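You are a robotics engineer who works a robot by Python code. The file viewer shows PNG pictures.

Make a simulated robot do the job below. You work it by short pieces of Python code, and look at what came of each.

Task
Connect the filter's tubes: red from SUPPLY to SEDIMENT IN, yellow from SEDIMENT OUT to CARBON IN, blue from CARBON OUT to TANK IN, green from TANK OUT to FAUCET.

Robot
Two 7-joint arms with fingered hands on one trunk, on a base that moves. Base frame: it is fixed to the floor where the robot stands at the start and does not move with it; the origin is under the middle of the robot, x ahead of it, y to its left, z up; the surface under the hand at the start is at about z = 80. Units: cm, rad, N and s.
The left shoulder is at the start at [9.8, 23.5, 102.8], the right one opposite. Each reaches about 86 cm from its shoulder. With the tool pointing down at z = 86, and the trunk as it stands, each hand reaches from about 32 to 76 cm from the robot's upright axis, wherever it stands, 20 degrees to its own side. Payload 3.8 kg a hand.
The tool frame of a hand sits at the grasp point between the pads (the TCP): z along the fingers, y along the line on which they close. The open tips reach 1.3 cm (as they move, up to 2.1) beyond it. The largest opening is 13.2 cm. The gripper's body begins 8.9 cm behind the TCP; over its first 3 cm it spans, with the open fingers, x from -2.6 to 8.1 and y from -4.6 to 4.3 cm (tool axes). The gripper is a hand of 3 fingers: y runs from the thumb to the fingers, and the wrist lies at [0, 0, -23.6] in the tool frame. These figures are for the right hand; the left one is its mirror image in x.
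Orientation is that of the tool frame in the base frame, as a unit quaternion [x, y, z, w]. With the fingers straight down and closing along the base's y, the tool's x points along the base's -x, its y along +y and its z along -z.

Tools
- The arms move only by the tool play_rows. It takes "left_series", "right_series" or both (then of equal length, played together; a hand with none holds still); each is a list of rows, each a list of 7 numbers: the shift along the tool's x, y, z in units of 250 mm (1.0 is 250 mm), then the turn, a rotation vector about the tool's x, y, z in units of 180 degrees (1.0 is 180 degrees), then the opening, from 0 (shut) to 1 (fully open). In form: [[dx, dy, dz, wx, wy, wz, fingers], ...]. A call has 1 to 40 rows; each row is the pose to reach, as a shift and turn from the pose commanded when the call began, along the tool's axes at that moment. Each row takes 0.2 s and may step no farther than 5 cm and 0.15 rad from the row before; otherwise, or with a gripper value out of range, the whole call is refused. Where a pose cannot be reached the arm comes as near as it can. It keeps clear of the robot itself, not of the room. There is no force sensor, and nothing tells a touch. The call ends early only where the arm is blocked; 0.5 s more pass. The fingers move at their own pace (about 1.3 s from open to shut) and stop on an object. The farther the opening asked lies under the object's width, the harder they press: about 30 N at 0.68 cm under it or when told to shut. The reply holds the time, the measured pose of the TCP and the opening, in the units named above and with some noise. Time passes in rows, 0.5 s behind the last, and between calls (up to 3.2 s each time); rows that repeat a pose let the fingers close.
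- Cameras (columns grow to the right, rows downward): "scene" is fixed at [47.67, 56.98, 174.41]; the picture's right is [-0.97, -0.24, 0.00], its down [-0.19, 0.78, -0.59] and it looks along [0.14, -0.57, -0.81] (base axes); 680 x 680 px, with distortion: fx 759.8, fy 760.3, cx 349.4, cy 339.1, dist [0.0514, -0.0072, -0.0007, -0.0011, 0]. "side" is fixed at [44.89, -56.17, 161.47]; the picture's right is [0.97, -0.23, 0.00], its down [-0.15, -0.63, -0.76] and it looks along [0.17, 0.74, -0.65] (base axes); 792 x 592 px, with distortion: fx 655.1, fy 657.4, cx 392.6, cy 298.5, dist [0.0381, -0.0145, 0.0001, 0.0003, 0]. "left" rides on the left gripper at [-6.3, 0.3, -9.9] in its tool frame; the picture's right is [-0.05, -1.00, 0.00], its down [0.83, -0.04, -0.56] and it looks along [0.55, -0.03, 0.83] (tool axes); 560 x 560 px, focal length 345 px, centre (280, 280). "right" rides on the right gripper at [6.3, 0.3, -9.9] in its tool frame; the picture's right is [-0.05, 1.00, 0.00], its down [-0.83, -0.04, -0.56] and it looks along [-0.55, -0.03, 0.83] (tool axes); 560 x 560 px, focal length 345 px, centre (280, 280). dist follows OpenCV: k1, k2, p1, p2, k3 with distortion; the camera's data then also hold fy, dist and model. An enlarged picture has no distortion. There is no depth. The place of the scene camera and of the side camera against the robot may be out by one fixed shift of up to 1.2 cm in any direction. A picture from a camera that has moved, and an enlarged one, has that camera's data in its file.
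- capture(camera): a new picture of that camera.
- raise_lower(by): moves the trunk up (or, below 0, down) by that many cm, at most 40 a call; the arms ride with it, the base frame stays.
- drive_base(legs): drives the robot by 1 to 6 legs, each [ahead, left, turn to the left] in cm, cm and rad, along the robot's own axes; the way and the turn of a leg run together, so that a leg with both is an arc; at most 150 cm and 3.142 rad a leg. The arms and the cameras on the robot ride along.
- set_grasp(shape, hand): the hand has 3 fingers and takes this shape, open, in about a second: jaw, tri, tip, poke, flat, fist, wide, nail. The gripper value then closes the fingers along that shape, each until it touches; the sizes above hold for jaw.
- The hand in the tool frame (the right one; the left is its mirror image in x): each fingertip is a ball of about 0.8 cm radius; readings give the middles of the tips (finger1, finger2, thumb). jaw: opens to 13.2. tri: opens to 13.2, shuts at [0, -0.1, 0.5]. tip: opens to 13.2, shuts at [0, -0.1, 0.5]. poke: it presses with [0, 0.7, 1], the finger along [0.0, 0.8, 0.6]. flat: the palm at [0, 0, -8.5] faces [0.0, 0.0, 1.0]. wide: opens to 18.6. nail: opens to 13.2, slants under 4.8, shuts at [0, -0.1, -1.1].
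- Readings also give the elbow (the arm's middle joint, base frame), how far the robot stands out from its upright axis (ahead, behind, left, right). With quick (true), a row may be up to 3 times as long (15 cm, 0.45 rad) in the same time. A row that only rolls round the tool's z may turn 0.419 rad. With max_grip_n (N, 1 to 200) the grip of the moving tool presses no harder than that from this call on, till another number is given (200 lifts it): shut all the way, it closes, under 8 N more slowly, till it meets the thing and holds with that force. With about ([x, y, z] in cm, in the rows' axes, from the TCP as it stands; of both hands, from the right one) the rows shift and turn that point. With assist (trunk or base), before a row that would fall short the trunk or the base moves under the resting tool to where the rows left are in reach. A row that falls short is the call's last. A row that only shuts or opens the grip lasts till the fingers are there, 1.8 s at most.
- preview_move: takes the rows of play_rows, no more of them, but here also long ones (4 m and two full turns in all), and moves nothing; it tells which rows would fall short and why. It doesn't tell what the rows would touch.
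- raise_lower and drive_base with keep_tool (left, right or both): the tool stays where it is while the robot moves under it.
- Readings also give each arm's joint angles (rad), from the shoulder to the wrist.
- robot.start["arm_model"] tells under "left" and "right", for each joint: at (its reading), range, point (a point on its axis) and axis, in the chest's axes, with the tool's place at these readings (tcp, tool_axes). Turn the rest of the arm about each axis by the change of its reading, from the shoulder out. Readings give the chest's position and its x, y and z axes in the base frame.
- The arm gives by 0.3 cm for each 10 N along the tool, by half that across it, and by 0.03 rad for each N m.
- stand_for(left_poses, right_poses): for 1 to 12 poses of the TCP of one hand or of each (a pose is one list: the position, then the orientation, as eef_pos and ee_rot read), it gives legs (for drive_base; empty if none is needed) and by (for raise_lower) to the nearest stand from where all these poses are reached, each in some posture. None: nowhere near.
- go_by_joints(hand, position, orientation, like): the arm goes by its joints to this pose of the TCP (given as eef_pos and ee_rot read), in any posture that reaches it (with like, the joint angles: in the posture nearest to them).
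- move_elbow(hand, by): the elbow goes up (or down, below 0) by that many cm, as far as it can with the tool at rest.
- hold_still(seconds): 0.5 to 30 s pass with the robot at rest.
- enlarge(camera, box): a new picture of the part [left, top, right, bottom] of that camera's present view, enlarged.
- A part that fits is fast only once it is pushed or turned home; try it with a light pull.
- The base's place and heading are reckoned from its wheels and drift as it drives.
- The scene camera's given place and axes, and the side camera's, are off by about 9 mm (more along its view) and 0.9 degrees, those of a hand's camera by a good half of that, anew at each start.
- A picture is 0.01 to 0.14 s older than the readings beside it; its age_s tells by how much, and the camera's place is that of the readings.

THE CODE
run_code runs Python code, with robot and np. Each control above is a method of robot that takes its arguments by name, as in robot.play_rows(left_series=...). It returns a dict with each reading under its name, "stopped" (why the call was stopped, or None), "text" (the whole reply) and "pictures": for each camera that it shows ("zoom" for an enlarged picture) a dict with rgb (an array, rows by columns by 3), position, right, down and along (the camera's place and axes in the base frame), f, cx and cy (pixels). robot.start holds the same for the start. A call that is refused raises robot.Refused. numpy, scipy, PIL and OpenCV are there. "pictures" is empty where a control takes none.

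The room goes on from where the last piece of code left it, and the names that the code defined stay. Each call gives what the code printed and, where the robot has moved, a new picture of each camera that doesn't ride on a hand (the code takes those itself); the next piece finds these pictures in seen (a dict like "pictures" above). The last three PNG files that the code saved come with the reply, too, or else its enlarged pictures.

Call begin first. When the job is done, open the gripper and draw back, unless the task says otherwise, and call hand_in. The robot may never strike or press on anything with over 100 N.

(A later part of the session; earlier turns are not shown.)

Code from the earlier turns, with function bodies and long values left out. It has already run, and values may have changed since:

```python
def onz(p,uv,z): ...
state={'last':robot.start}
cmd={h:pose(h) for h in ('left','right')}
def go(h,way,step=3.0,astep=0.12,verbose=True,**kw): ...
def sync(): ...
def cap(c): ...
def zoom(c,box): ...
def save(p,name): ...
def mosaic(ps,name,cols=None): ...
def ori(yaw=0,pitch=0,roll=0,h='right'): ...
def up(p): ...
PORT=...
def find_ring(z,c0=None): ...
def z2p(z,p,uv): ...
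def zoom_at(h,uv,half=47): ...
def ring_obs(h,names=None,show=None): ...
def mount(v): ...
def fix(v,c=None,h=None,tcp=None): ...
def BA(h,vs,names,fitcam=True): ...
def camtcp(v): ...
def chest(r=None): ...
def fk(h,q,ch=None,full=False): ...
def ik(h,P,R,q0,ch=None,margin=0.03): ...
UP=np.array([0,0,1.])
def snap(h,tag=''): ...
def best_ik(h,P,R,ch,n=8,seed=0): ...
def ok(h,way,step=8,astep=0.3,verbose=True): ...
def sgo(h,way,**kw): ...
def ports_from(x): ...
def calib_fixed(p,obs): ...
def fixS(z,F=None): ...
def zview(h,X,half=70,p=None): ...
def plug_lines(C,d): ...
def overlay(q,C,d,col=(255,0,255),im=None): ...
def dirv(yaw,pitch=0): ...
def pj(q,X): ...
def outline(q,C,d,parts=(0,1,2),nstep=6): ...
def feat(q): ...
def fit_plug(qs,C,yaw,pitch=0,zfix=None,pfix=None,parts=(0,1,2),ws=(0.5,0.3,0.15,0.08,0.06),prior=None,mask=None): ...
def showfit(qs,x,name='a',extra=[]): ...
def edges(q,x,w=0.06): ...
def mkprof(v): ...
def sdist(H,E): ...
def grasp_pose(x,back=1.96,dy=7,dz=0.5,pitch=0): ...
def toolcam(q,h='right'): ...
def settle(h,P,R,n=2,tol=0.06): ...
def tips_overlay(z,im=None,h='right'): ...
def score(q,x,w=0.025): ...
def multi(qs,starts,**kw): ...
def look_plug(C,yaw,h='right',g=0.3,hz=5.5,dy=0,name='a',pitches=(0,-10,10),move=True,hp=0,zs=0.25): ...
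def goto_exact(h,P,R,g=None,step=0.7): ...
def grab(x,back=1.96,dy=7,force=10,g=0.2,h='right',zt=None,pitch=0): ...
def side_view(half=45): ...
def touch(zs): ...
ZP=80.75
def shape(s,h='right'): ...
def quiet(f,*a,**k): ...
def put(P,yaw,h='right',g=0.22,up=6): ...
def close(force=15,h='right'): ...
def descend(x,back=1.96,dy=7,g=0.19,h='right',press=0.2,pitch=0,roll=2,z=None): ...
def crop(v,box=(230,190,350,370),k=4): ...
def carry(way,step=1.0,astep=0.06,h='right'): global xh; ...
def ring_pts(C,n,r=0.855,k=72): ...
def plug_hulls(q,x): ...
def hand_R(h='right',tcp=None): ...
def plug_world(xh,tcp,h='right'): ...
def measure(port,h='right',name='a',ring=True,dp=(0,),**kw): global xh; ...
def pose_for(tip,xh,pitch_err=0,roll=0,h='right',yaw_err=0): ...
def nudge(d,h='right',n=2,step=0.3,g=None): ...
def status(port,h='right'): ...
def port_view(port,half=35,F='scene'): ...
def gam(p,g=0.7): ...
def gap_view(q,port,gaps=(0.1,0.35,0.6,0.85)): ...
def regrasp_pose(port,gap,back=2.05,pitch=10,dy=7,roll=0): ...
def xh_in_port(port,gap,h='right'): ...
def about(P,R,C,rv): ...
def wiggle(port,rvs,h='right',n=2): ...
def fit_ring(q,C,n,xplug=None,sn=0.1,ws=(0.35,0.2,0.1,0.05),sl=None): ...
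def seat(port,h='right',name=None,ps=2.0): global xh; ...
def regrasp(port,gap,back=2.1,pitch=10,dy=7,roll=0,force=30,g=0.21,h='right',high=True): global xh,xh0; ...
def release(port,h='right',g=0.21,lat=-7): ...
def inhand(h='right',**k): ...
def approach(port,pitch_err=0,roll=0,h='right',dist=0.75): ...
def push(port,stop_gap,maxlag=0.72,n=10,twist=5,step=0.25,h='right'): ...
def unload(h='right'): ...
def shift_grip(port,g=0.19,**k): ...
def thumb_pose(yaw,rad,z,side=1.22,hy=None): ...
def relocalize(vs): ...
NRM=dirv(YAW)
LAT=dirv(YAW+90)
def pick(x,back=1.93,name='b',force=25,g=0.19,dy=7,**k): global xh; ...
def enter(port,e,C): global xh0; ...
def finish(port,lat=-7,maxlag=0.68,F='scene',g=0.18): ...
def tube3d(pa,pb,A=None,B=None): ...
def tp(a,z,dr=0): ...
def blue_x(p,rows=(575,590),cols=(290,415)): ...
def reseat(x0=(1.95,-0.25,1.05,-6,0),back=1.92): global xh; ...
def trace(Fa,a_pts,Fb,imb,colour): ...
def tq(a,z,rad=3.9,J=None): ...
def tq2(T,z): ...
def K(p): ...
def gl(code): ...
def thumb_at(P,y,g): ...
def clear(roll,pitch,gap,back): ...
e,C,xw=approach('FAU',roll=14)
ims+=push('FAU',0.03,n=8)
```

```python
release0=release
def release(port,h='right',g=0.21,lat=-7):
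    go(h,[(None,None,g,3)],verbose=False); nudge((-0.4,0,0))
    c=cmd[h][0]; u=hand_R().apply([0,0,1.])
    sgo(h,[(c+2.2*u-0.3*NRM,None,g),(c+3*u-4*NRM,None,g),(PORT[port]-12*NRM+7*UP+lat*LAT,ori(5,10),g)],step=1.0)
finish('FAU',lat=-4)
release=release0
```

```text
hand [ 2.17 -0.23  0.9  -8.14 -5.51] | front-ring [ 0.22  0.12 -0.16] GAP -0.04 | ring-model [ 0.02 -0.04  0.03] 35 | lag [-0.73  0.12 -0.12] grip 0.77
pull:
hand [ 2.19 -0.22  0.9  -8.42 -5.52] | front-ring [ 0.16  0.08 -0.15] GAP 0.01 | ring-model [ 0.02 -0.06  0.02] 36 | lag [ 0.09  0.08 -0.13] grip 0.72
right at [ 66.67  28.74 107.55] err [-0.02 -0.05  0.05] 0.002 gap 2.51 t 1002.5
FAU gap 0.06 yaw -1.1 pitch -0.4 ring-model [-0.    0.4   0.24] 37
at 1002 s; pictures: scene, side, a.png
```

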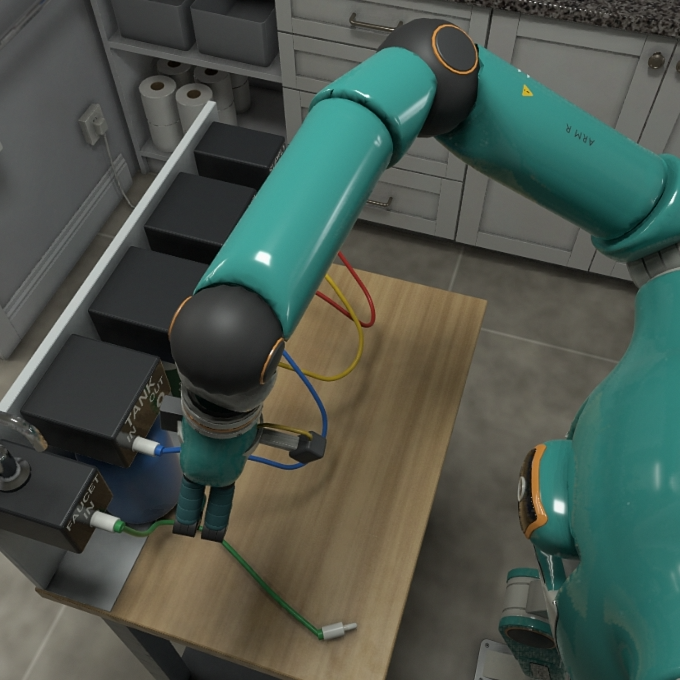

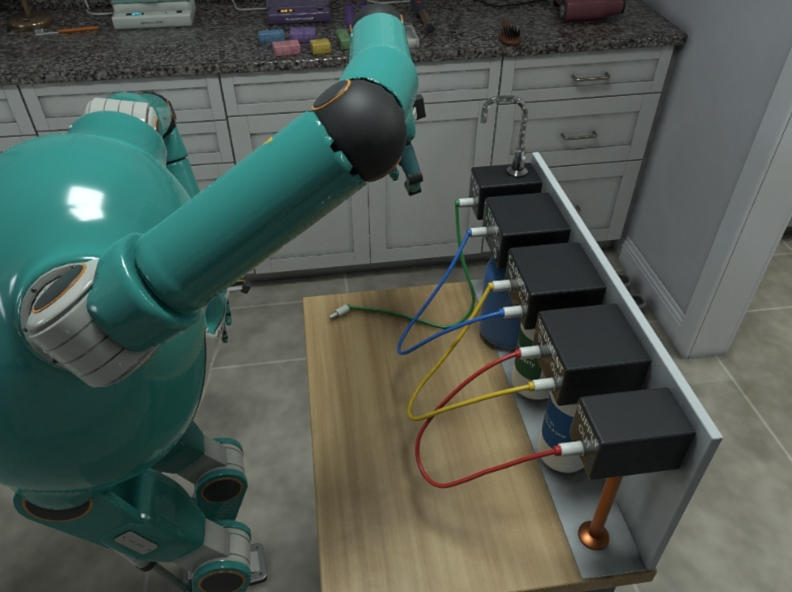

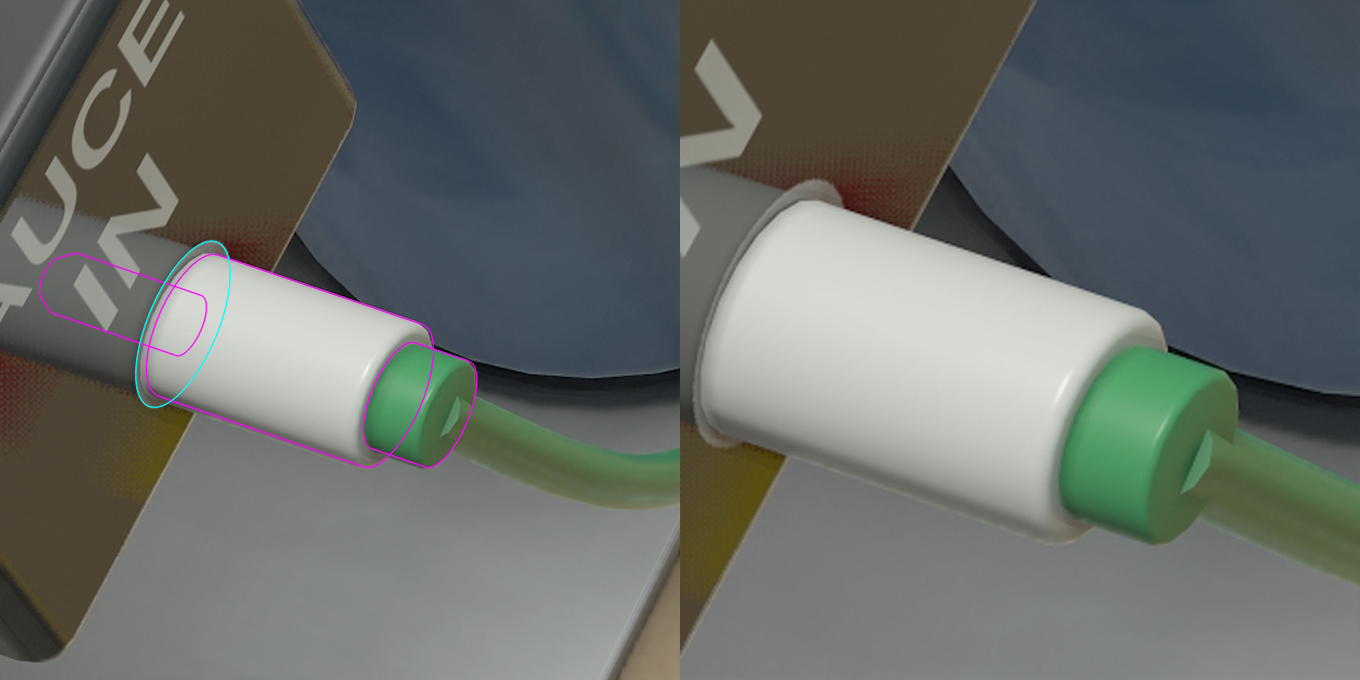

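```python
sgo('right',[((60,30,104),ori(80,0,0),0.25),((59.5,31.3,96),ori(150,0,0),0.25),((59.5,31.3,86),ori(150,0,0),0.25,2)],step=2.0)
p=snap('right'); save(p,'a'); print(state['last']["right joints allow a turn about the tool's z of"])
```

```text
right at [59.47 31.34 86.11] err [-0.03  0.04  0.11] 0.005 gap 3.15 t 1008.4
[5.585, -0.349]
at 1008 s; pictures: scene, side, a.png
```

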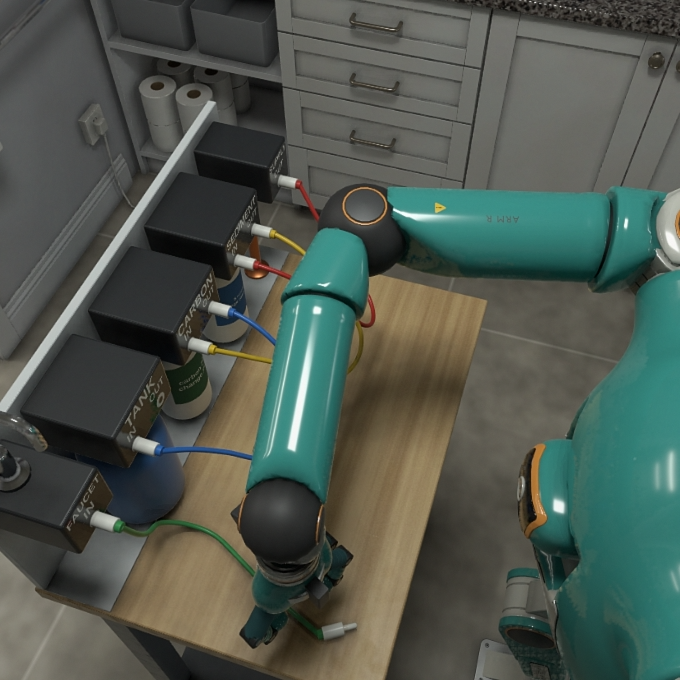

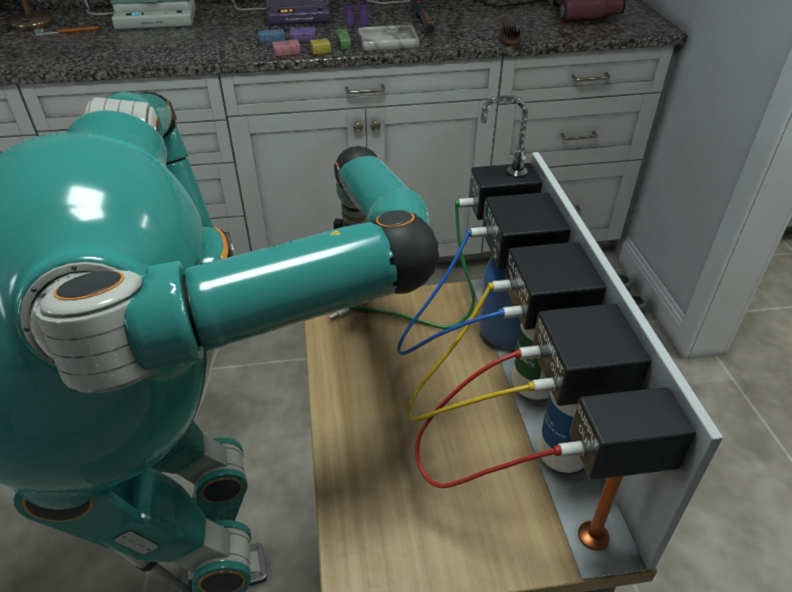

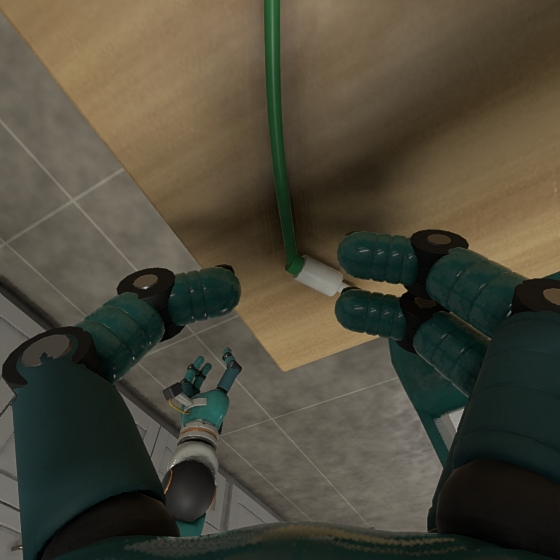

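```python
pf=fix(p); Jb=onz(pf,(292,264),ZP); Tb=onz(pf,(355,293),ZP); hb=np.degrees(np.arctan2(*(Tb-Jb)[[1,0]])); Kb=onz(pf,(279,170),80.5); ht=np.degrees(np.arctan2(*(Jb-Kb)[[1,0]])); print(Jb,Tb,hb,Kb,ht)
Sb=Jb-3.3*dirv(ht); Sb[2]=79.85
sgo('right',[(Sb+[0,0,2.5],ori(150),0.22),(Sb,ori(150),0.22,2)],step=1.0)
p1=snap('right')
Eb=Sb+6.8*dirv(250)
sgo('right',[(Eb,ori(152),0.22,2)],step=0.5)
p=snap('right'); mosaic([p1,p],'a')
```

```text
[56.73 32.58 80.75] [53.08 30.57 80.75] -151.0851691643948 [61.32 30.44 80.5 ] 154.95994214675892
right at [59.74 31.25 79.84] err [ 0.02  0.06 -0.01] 0.006 gap 2.83 t 1010.1
right at [57.28 24.73 79.87] err [-0.12 -0.07  0.02] 0.003 gap 2.83 t 1013.2
at 1013 s; pictures: scene, side, a.png
```

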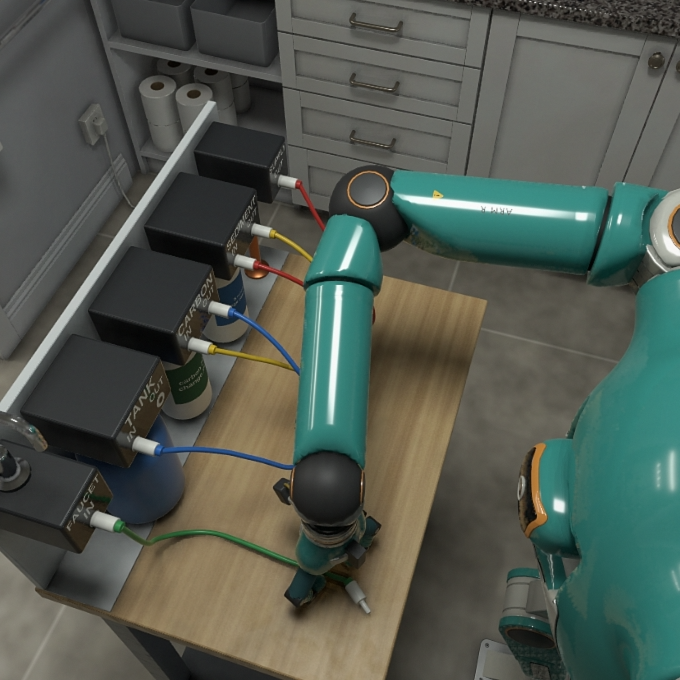

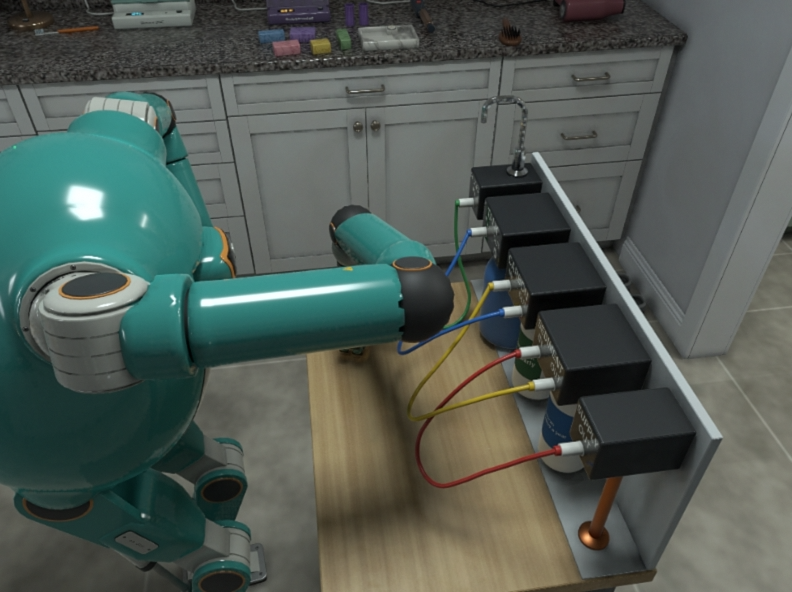

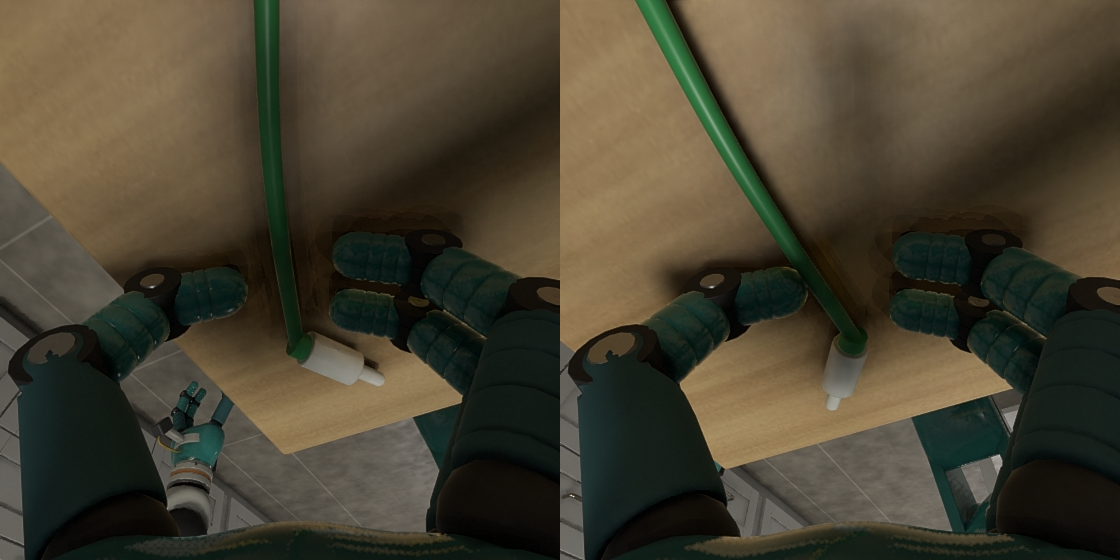

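```python
pf=fix(p); Jb=onz(pf,(292,340),ZP); Tb=onz(pf,(273,406),ZP); hb=np.degrees(np.arctan2(*(Tb-Jb)[[1,0]])); print(Jb,Tb,hb)
x=look_plug(Tb-1.5*dirv(hb),hb,move=False,pitches=(0,),name='c')
P1=np.array(x[:3])-1.9*dirv(x[3]); P1[2]=79.95
sgo('right',[(P1,ori(x[3]+9),0.21,2)],step=0.7)
p=snap('right'); save(p,'a')
```

```text
[54.91 25.92 80.75] [51.79 28.73 80.75] 138.08995528301716
0.457 [ 52.95  27.73  80.73 137.01   0.21]
0.457 [ 52.95  27.73  80.73 137.     0.2 ]
0.457 [ 52.95  27.73  80.73 137.     0.19]
right at [54.32 26.52 80.06] err [-0.02  0.08  0.11] 0.004 gap 2.81 t 1014.7
at 1015 s; pictures: scene, side, c.png, a.png
```

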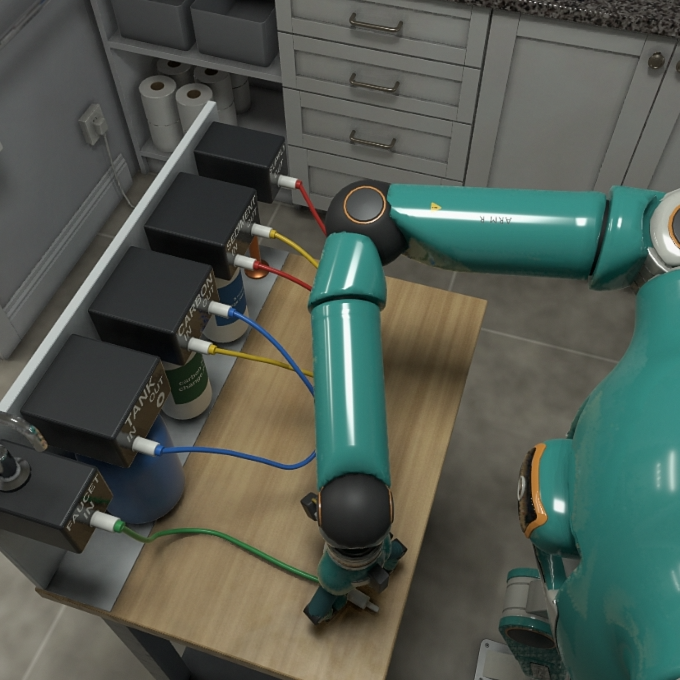

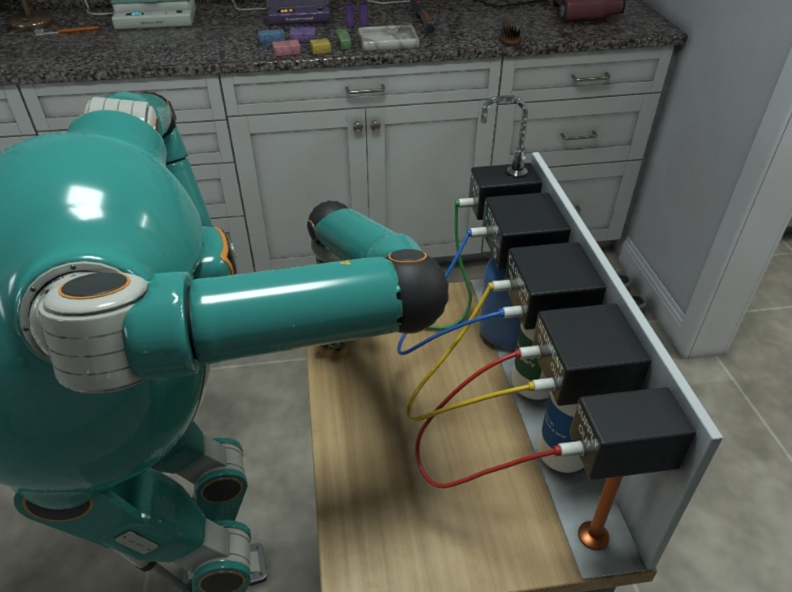

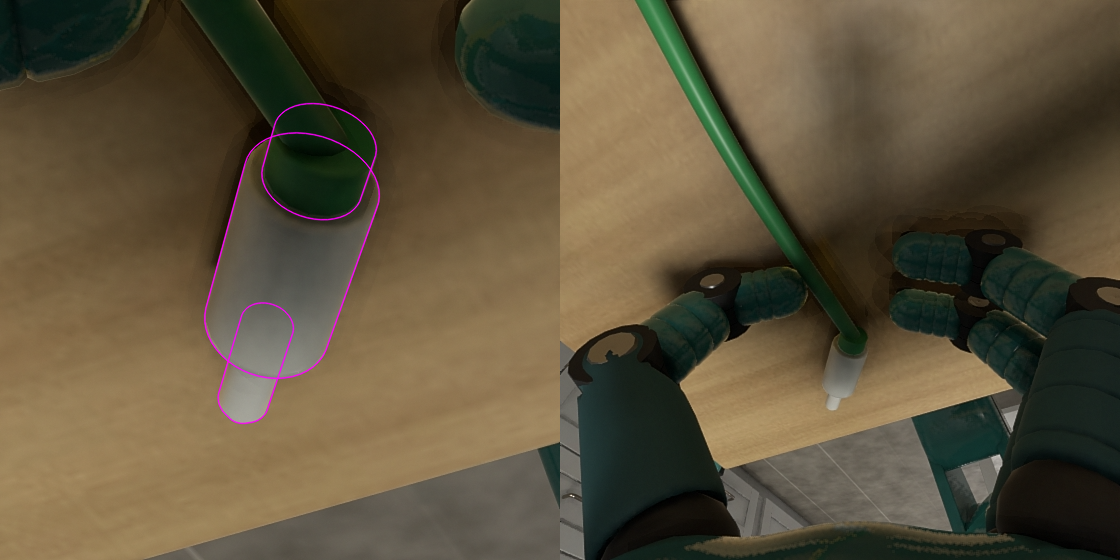

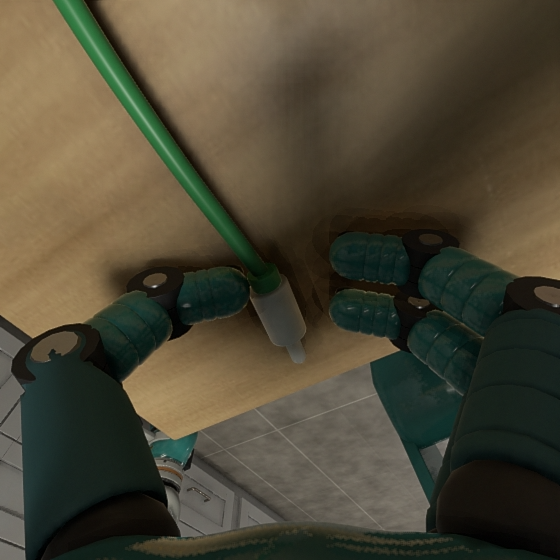

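```python
pf=fix(p); Jb=onz(pf,(263,272),ZP); Tb=onz(pf,(299,359),ZP); hb=np.degrees(np.arctan2(*(Tb-Jb)[[1,0]])); print(Jb,Tb,hb)
x=look_plug(Tb-1.5*dirv(hb),hb,move=False,pitches=(0,),name='c')
e=cmd['right'][0]-p['tcp'][0]; yw=min(x[3]+4,166)
P1=np.array(x[:3])-1.95*dirv(x[3])+0.45*dirv(x[3]+90); P1[2]=79.9
sgo('right',[(P1+e,ori(yw),0.2),(P1+e-[0,0,0.5],None,0.2,2)],step=0.5)
xh=inhand(name='a',x0=(1.95,-0.55,1.1,x[3]-yw,0),dp=(0,))
```

```text
[55.1  26.96 80.75] [50.83 28.44 80.75] 160.98233434295858
0.466 [ 52.38  27.87  80.84 162.12  -0.01]
0.466 [ 52.38  27.87  80.84 162.13  -0.01]
0.466 [ 52.38  27.87  80.84 162.13  -0.01]
right at [54.21 26.87 79.66] err [0.02 0.02 0.29] 0.003 gap 2.78 t 1016.1
0.471 [ 1.94 -0.36  1.13  8.14  0.22]
at 1016 s; pictures: scene, side, c.png, a.png
```

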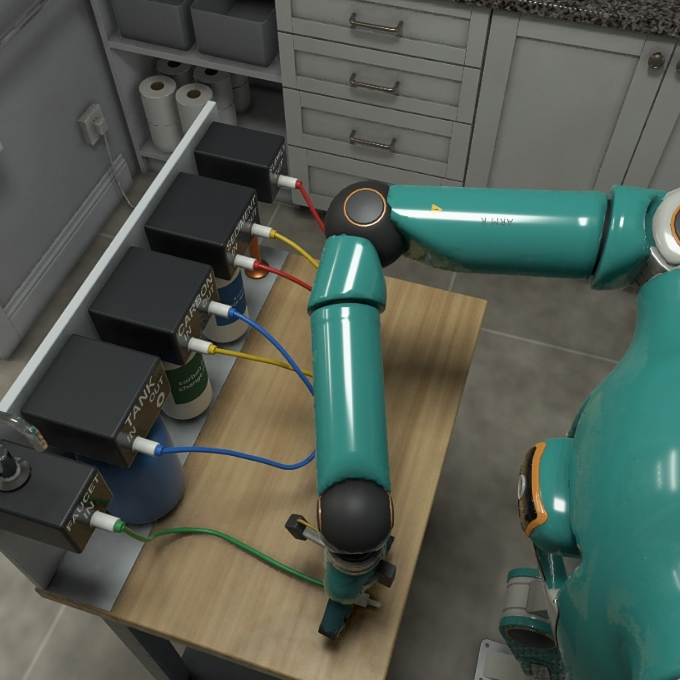

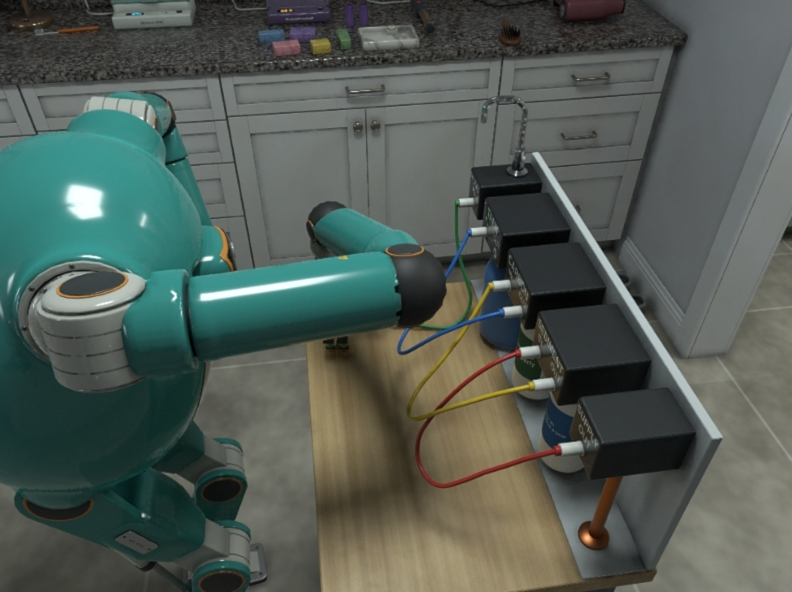

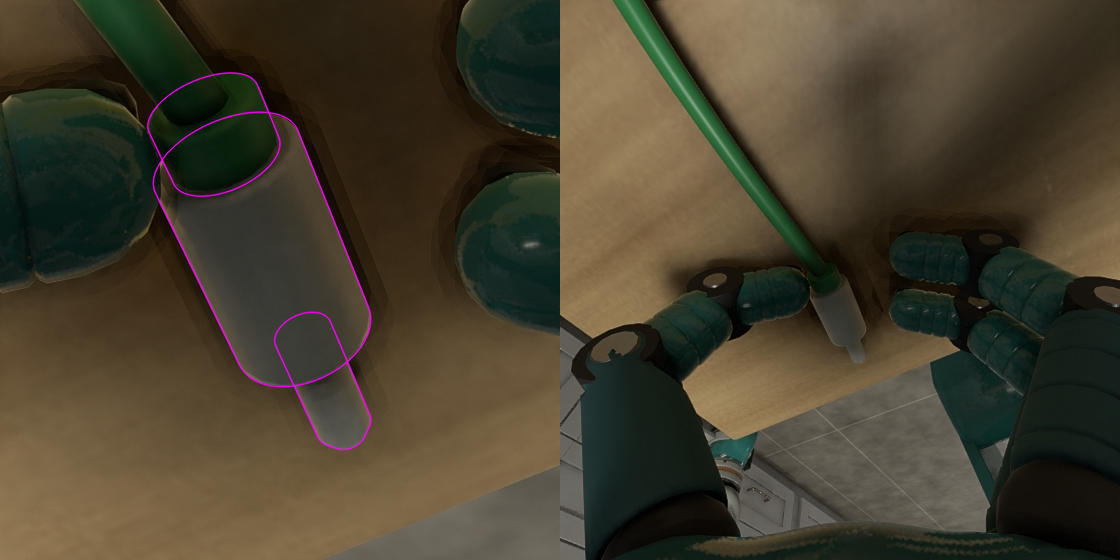

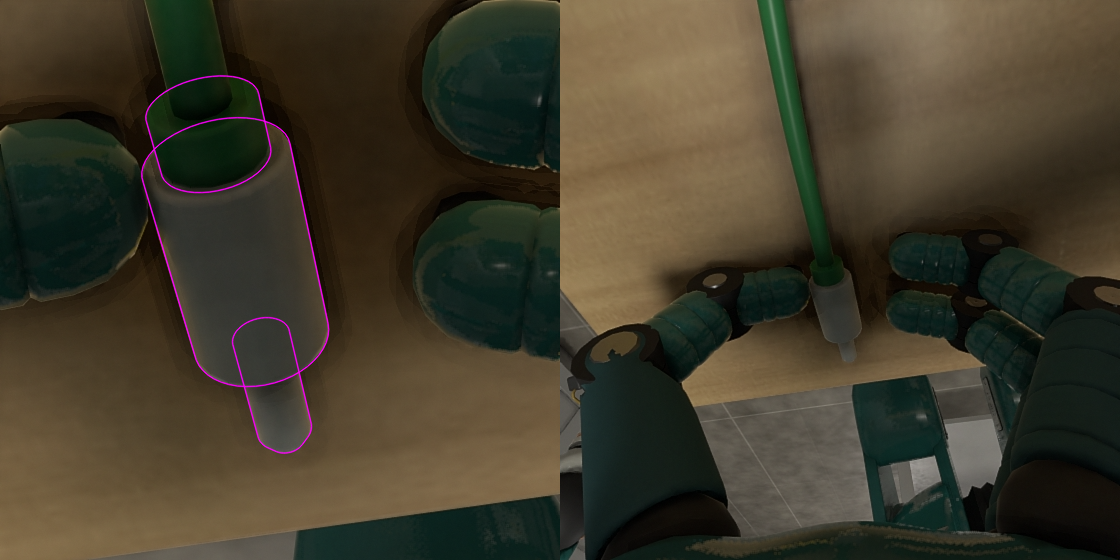

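```python
close(15)
go('right',[(cmd['right'][0]+[0,0,2.4],None,0.0)],step=0.6,verbose=False)
r=go('right',[(None,None,0.0,3)],max_grip_n=28); print(r['right_fingertips'])
xh=inhand(name='b',x0=(1.92,-0.14,1.08,-5.5,0.5),dp=(0,))
```

```text
right at [54.28 27.02 79.63] err [0.09 0.17 0.26] 0.003 gap 1.24 t 1018.0
[[1.22, 1.23, -1.23], [-1.25, 1.31, -1.18], [0.01, -1.15, -1.44]]
right at [54.21 26.82 81.78] err [ 0.02 -0.03  0.01] 0.004 gap 0.96 t 1019.9
[[1.22, 1.23, -1.23], [-1.15, 1.33, -1.12], [0.01, -1.15, -1.44]]
0.345 [ 2.02 -0.06  0.99 -3.63 -0.34]
at 1020 s; pictures: scene, side, b.png
```

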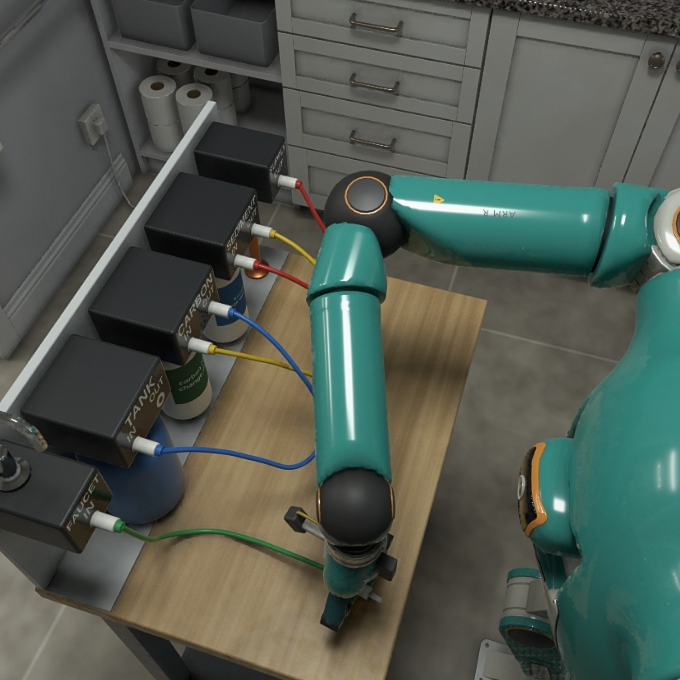

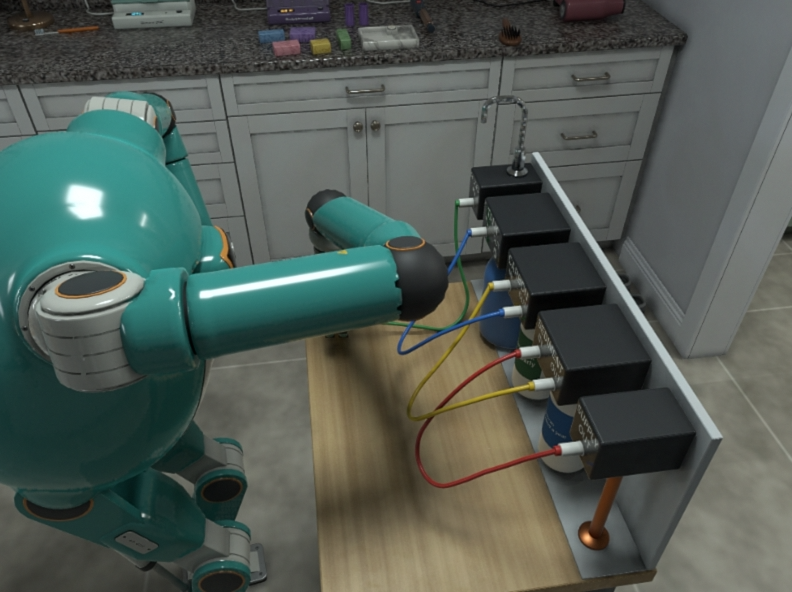

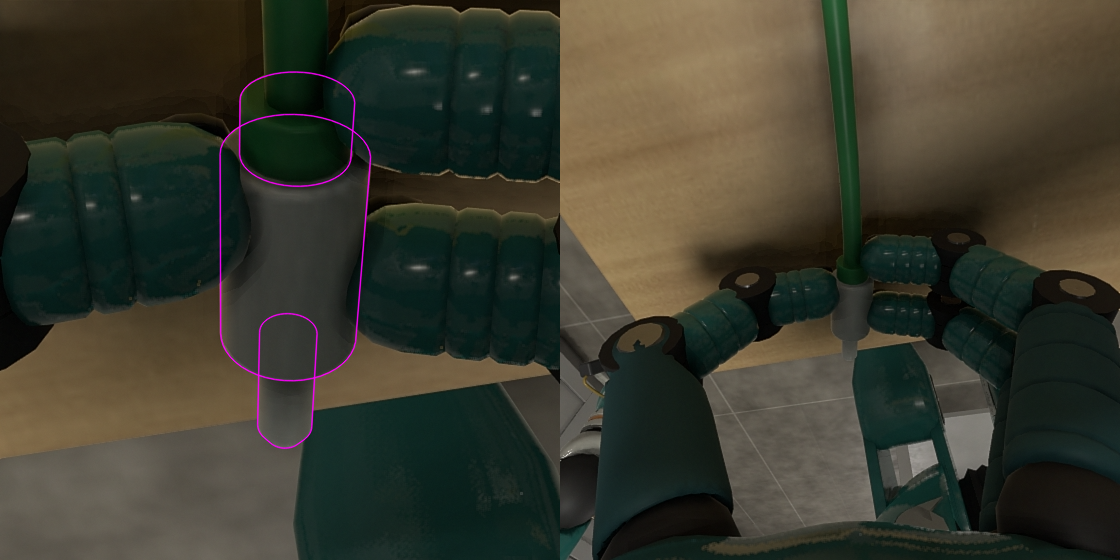

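```python
carry([((54.5,29,87),ori(150)),((56,32,92),ori(122)),((58,33,95),ori(92))],step=0.8,astep=0.05)
save(zoom('side',(280,190,560,410)),'c')
```

```text
[54.5 29.  87. ] plug [ 2.01 -0.1   0.92 -4.11  0.01] gap 0.84 [ 1.26 -1.09  1.33 -1.12 -1.23 -1.3 ]
[56 32 92] plug [ 2.01 -0.1   0.94 -3.99  0.31] gap 0.84 [ 1.26 -1.09  1.33 -1.12 -1.23 -1.3 ]
[58 33 95] plug [ 1.99 -0.1   0.96 -4.01  0.38] gap 0.83 [ 1.26 -1.09  1.33 -1.12 -1.23 -1.3 ]
at 1027 s; pictures: scene, side, a.png, c.png
```

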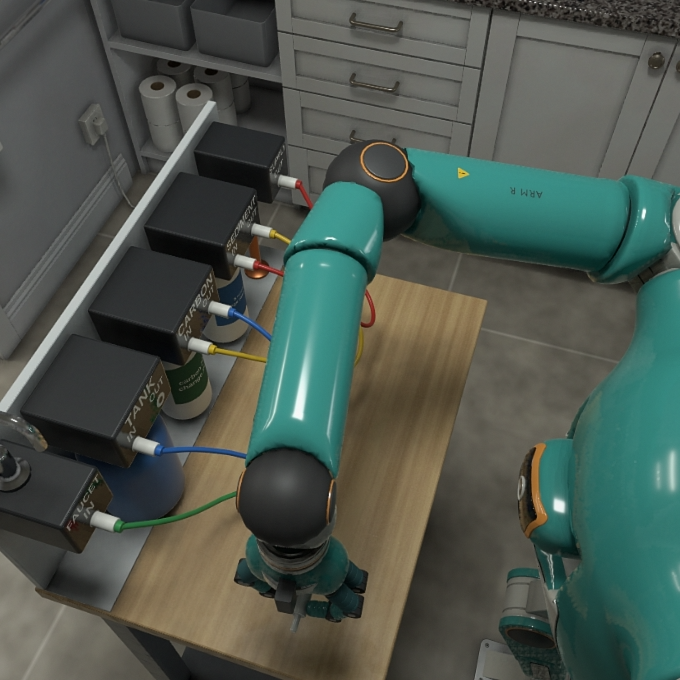

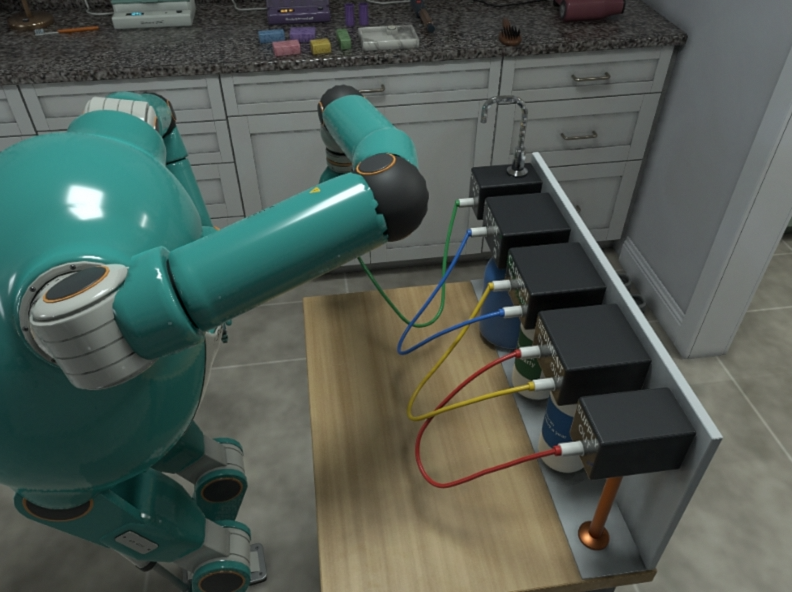

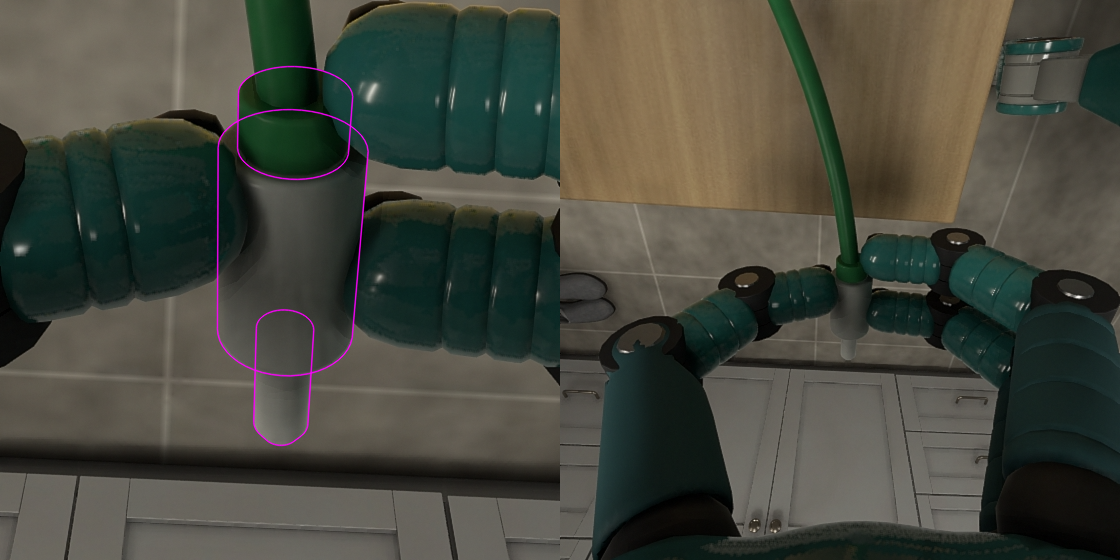

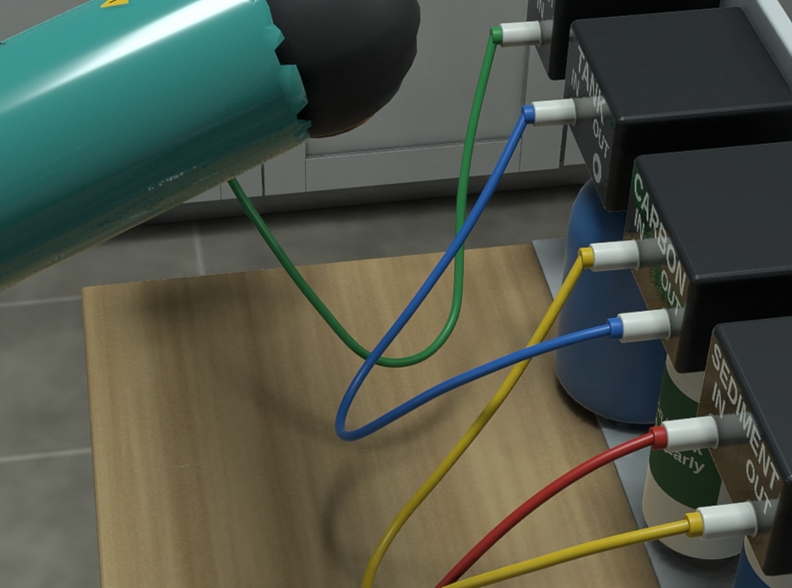

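```python
carry([((58,32,98),ori(62)),((59,29,100.5),ori(32)),((62,24,101.5),ori(8))],step=0.8,astep=0.05)
save(zoom('side',(280,190,560,410)),'c')
```

```text
[58 32 98] plug [ 2.   -0.1   0.96 -3.96  0.69] gap 0.83 [ 1.26 -1.09  1.33 -1.12 -1.23 -1.3 ]
[ 59.   29.  100.5] plug [ 2.   -0.11  0.98 -4.24  1.65] gap 0.83 [ 1.26 -1.09  1.33 -1.12 -1.23 -1.3 ]
[ 62.   24.  101.5] plug [ 2.01 -0.15  1.03 -5.13  3.42] gap 0.82 [ 1.26 -1.09  1.29 -1.12 -1.23 -1.3 ]
at 1035 s; pictures: scene, side, a.png, c.png
```

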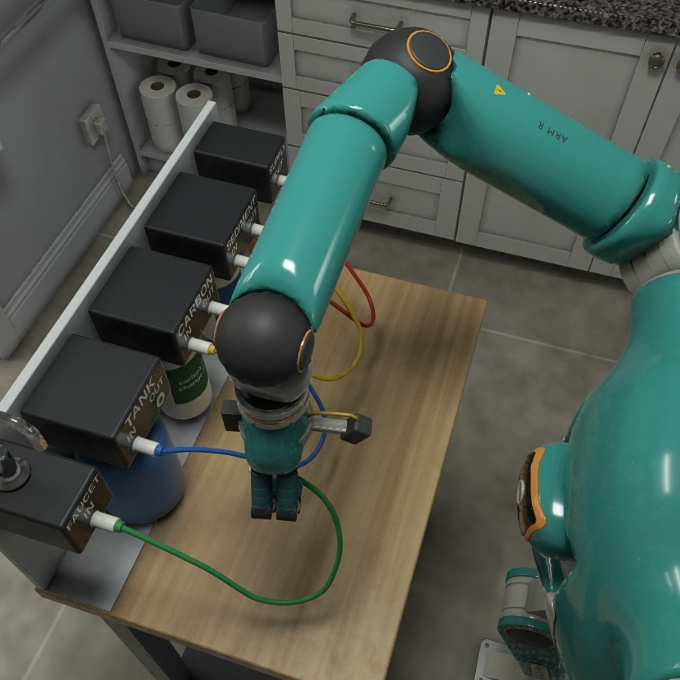

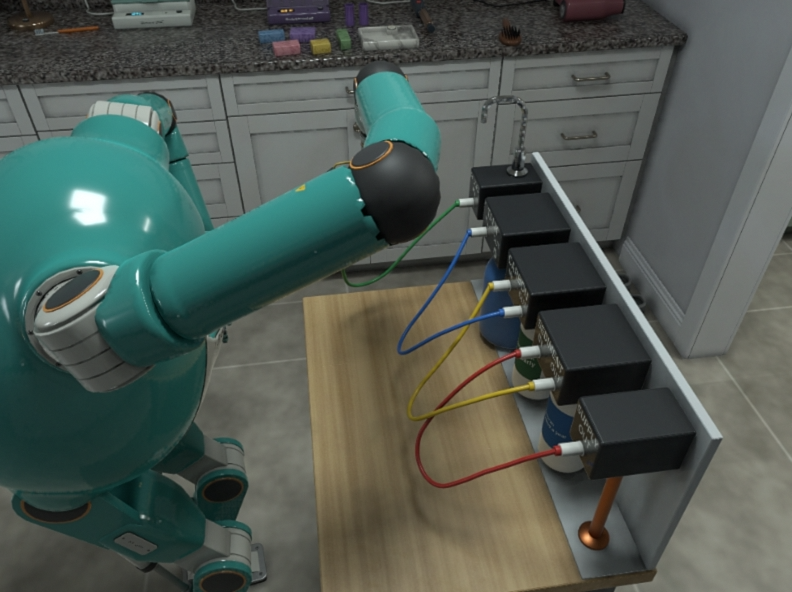

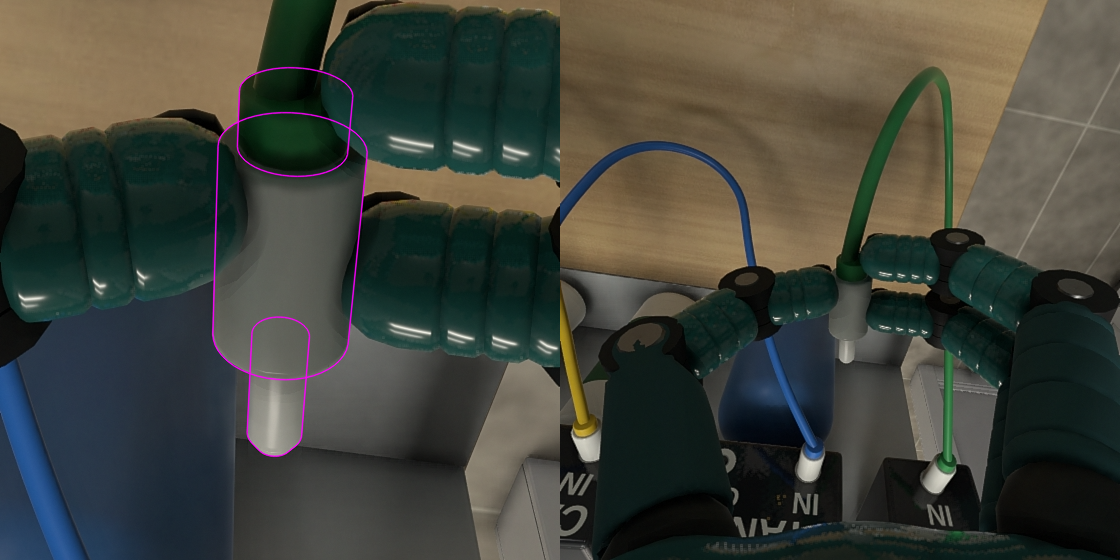

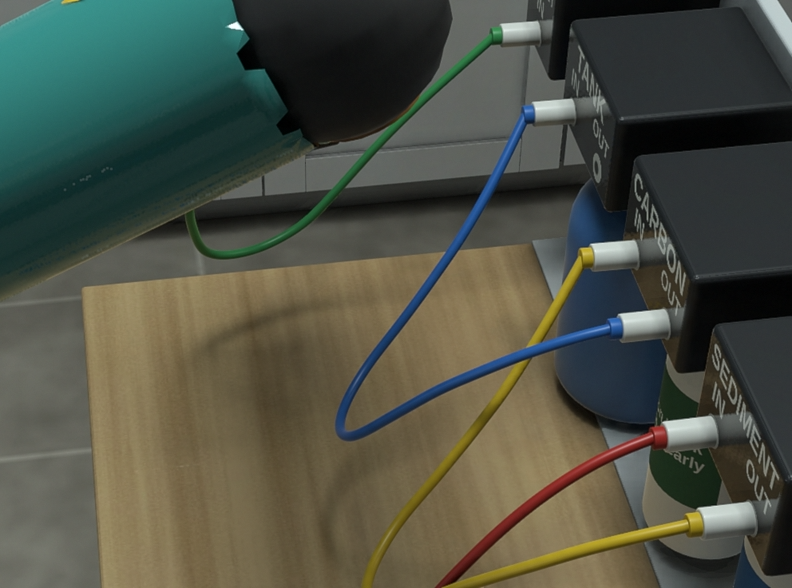

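```python
carry([((66,20,101.5),ori(2)),((69.5,18.3,100.5),ori(0,-2,8))],step=0.8,astep=0.05)
e,C,xw=approach('TANK_OUT',roll=12)
```

```text
[ 66.   20.  101.5] plug [ 1.98 -0.15  1.07 -5.1   3.32] gap 0.82 [ 1.26 -1.09  1.29 -1.12 -1.23 -1.3 ]
[ 69.5  18.3 100.5] plug [ 1.97 -0.15  1.08 -5.26  3.89] gap 0.82 [ 1.26 -1.09  1.29 -1.12 -1.23 -1.3 ]
in hand [ 1.97 -0.15  1.09 -5.2   3.5 ] | axis err yaw 0.1 pitch -0.4 | tip-port (in,left,up) [-0.94  0.03  0.17] | ring-model [ 0.14  0.01 -0.14] [64, 0.0017567893027722191]
at 1041 s; pictures: scene, side, a.png
```

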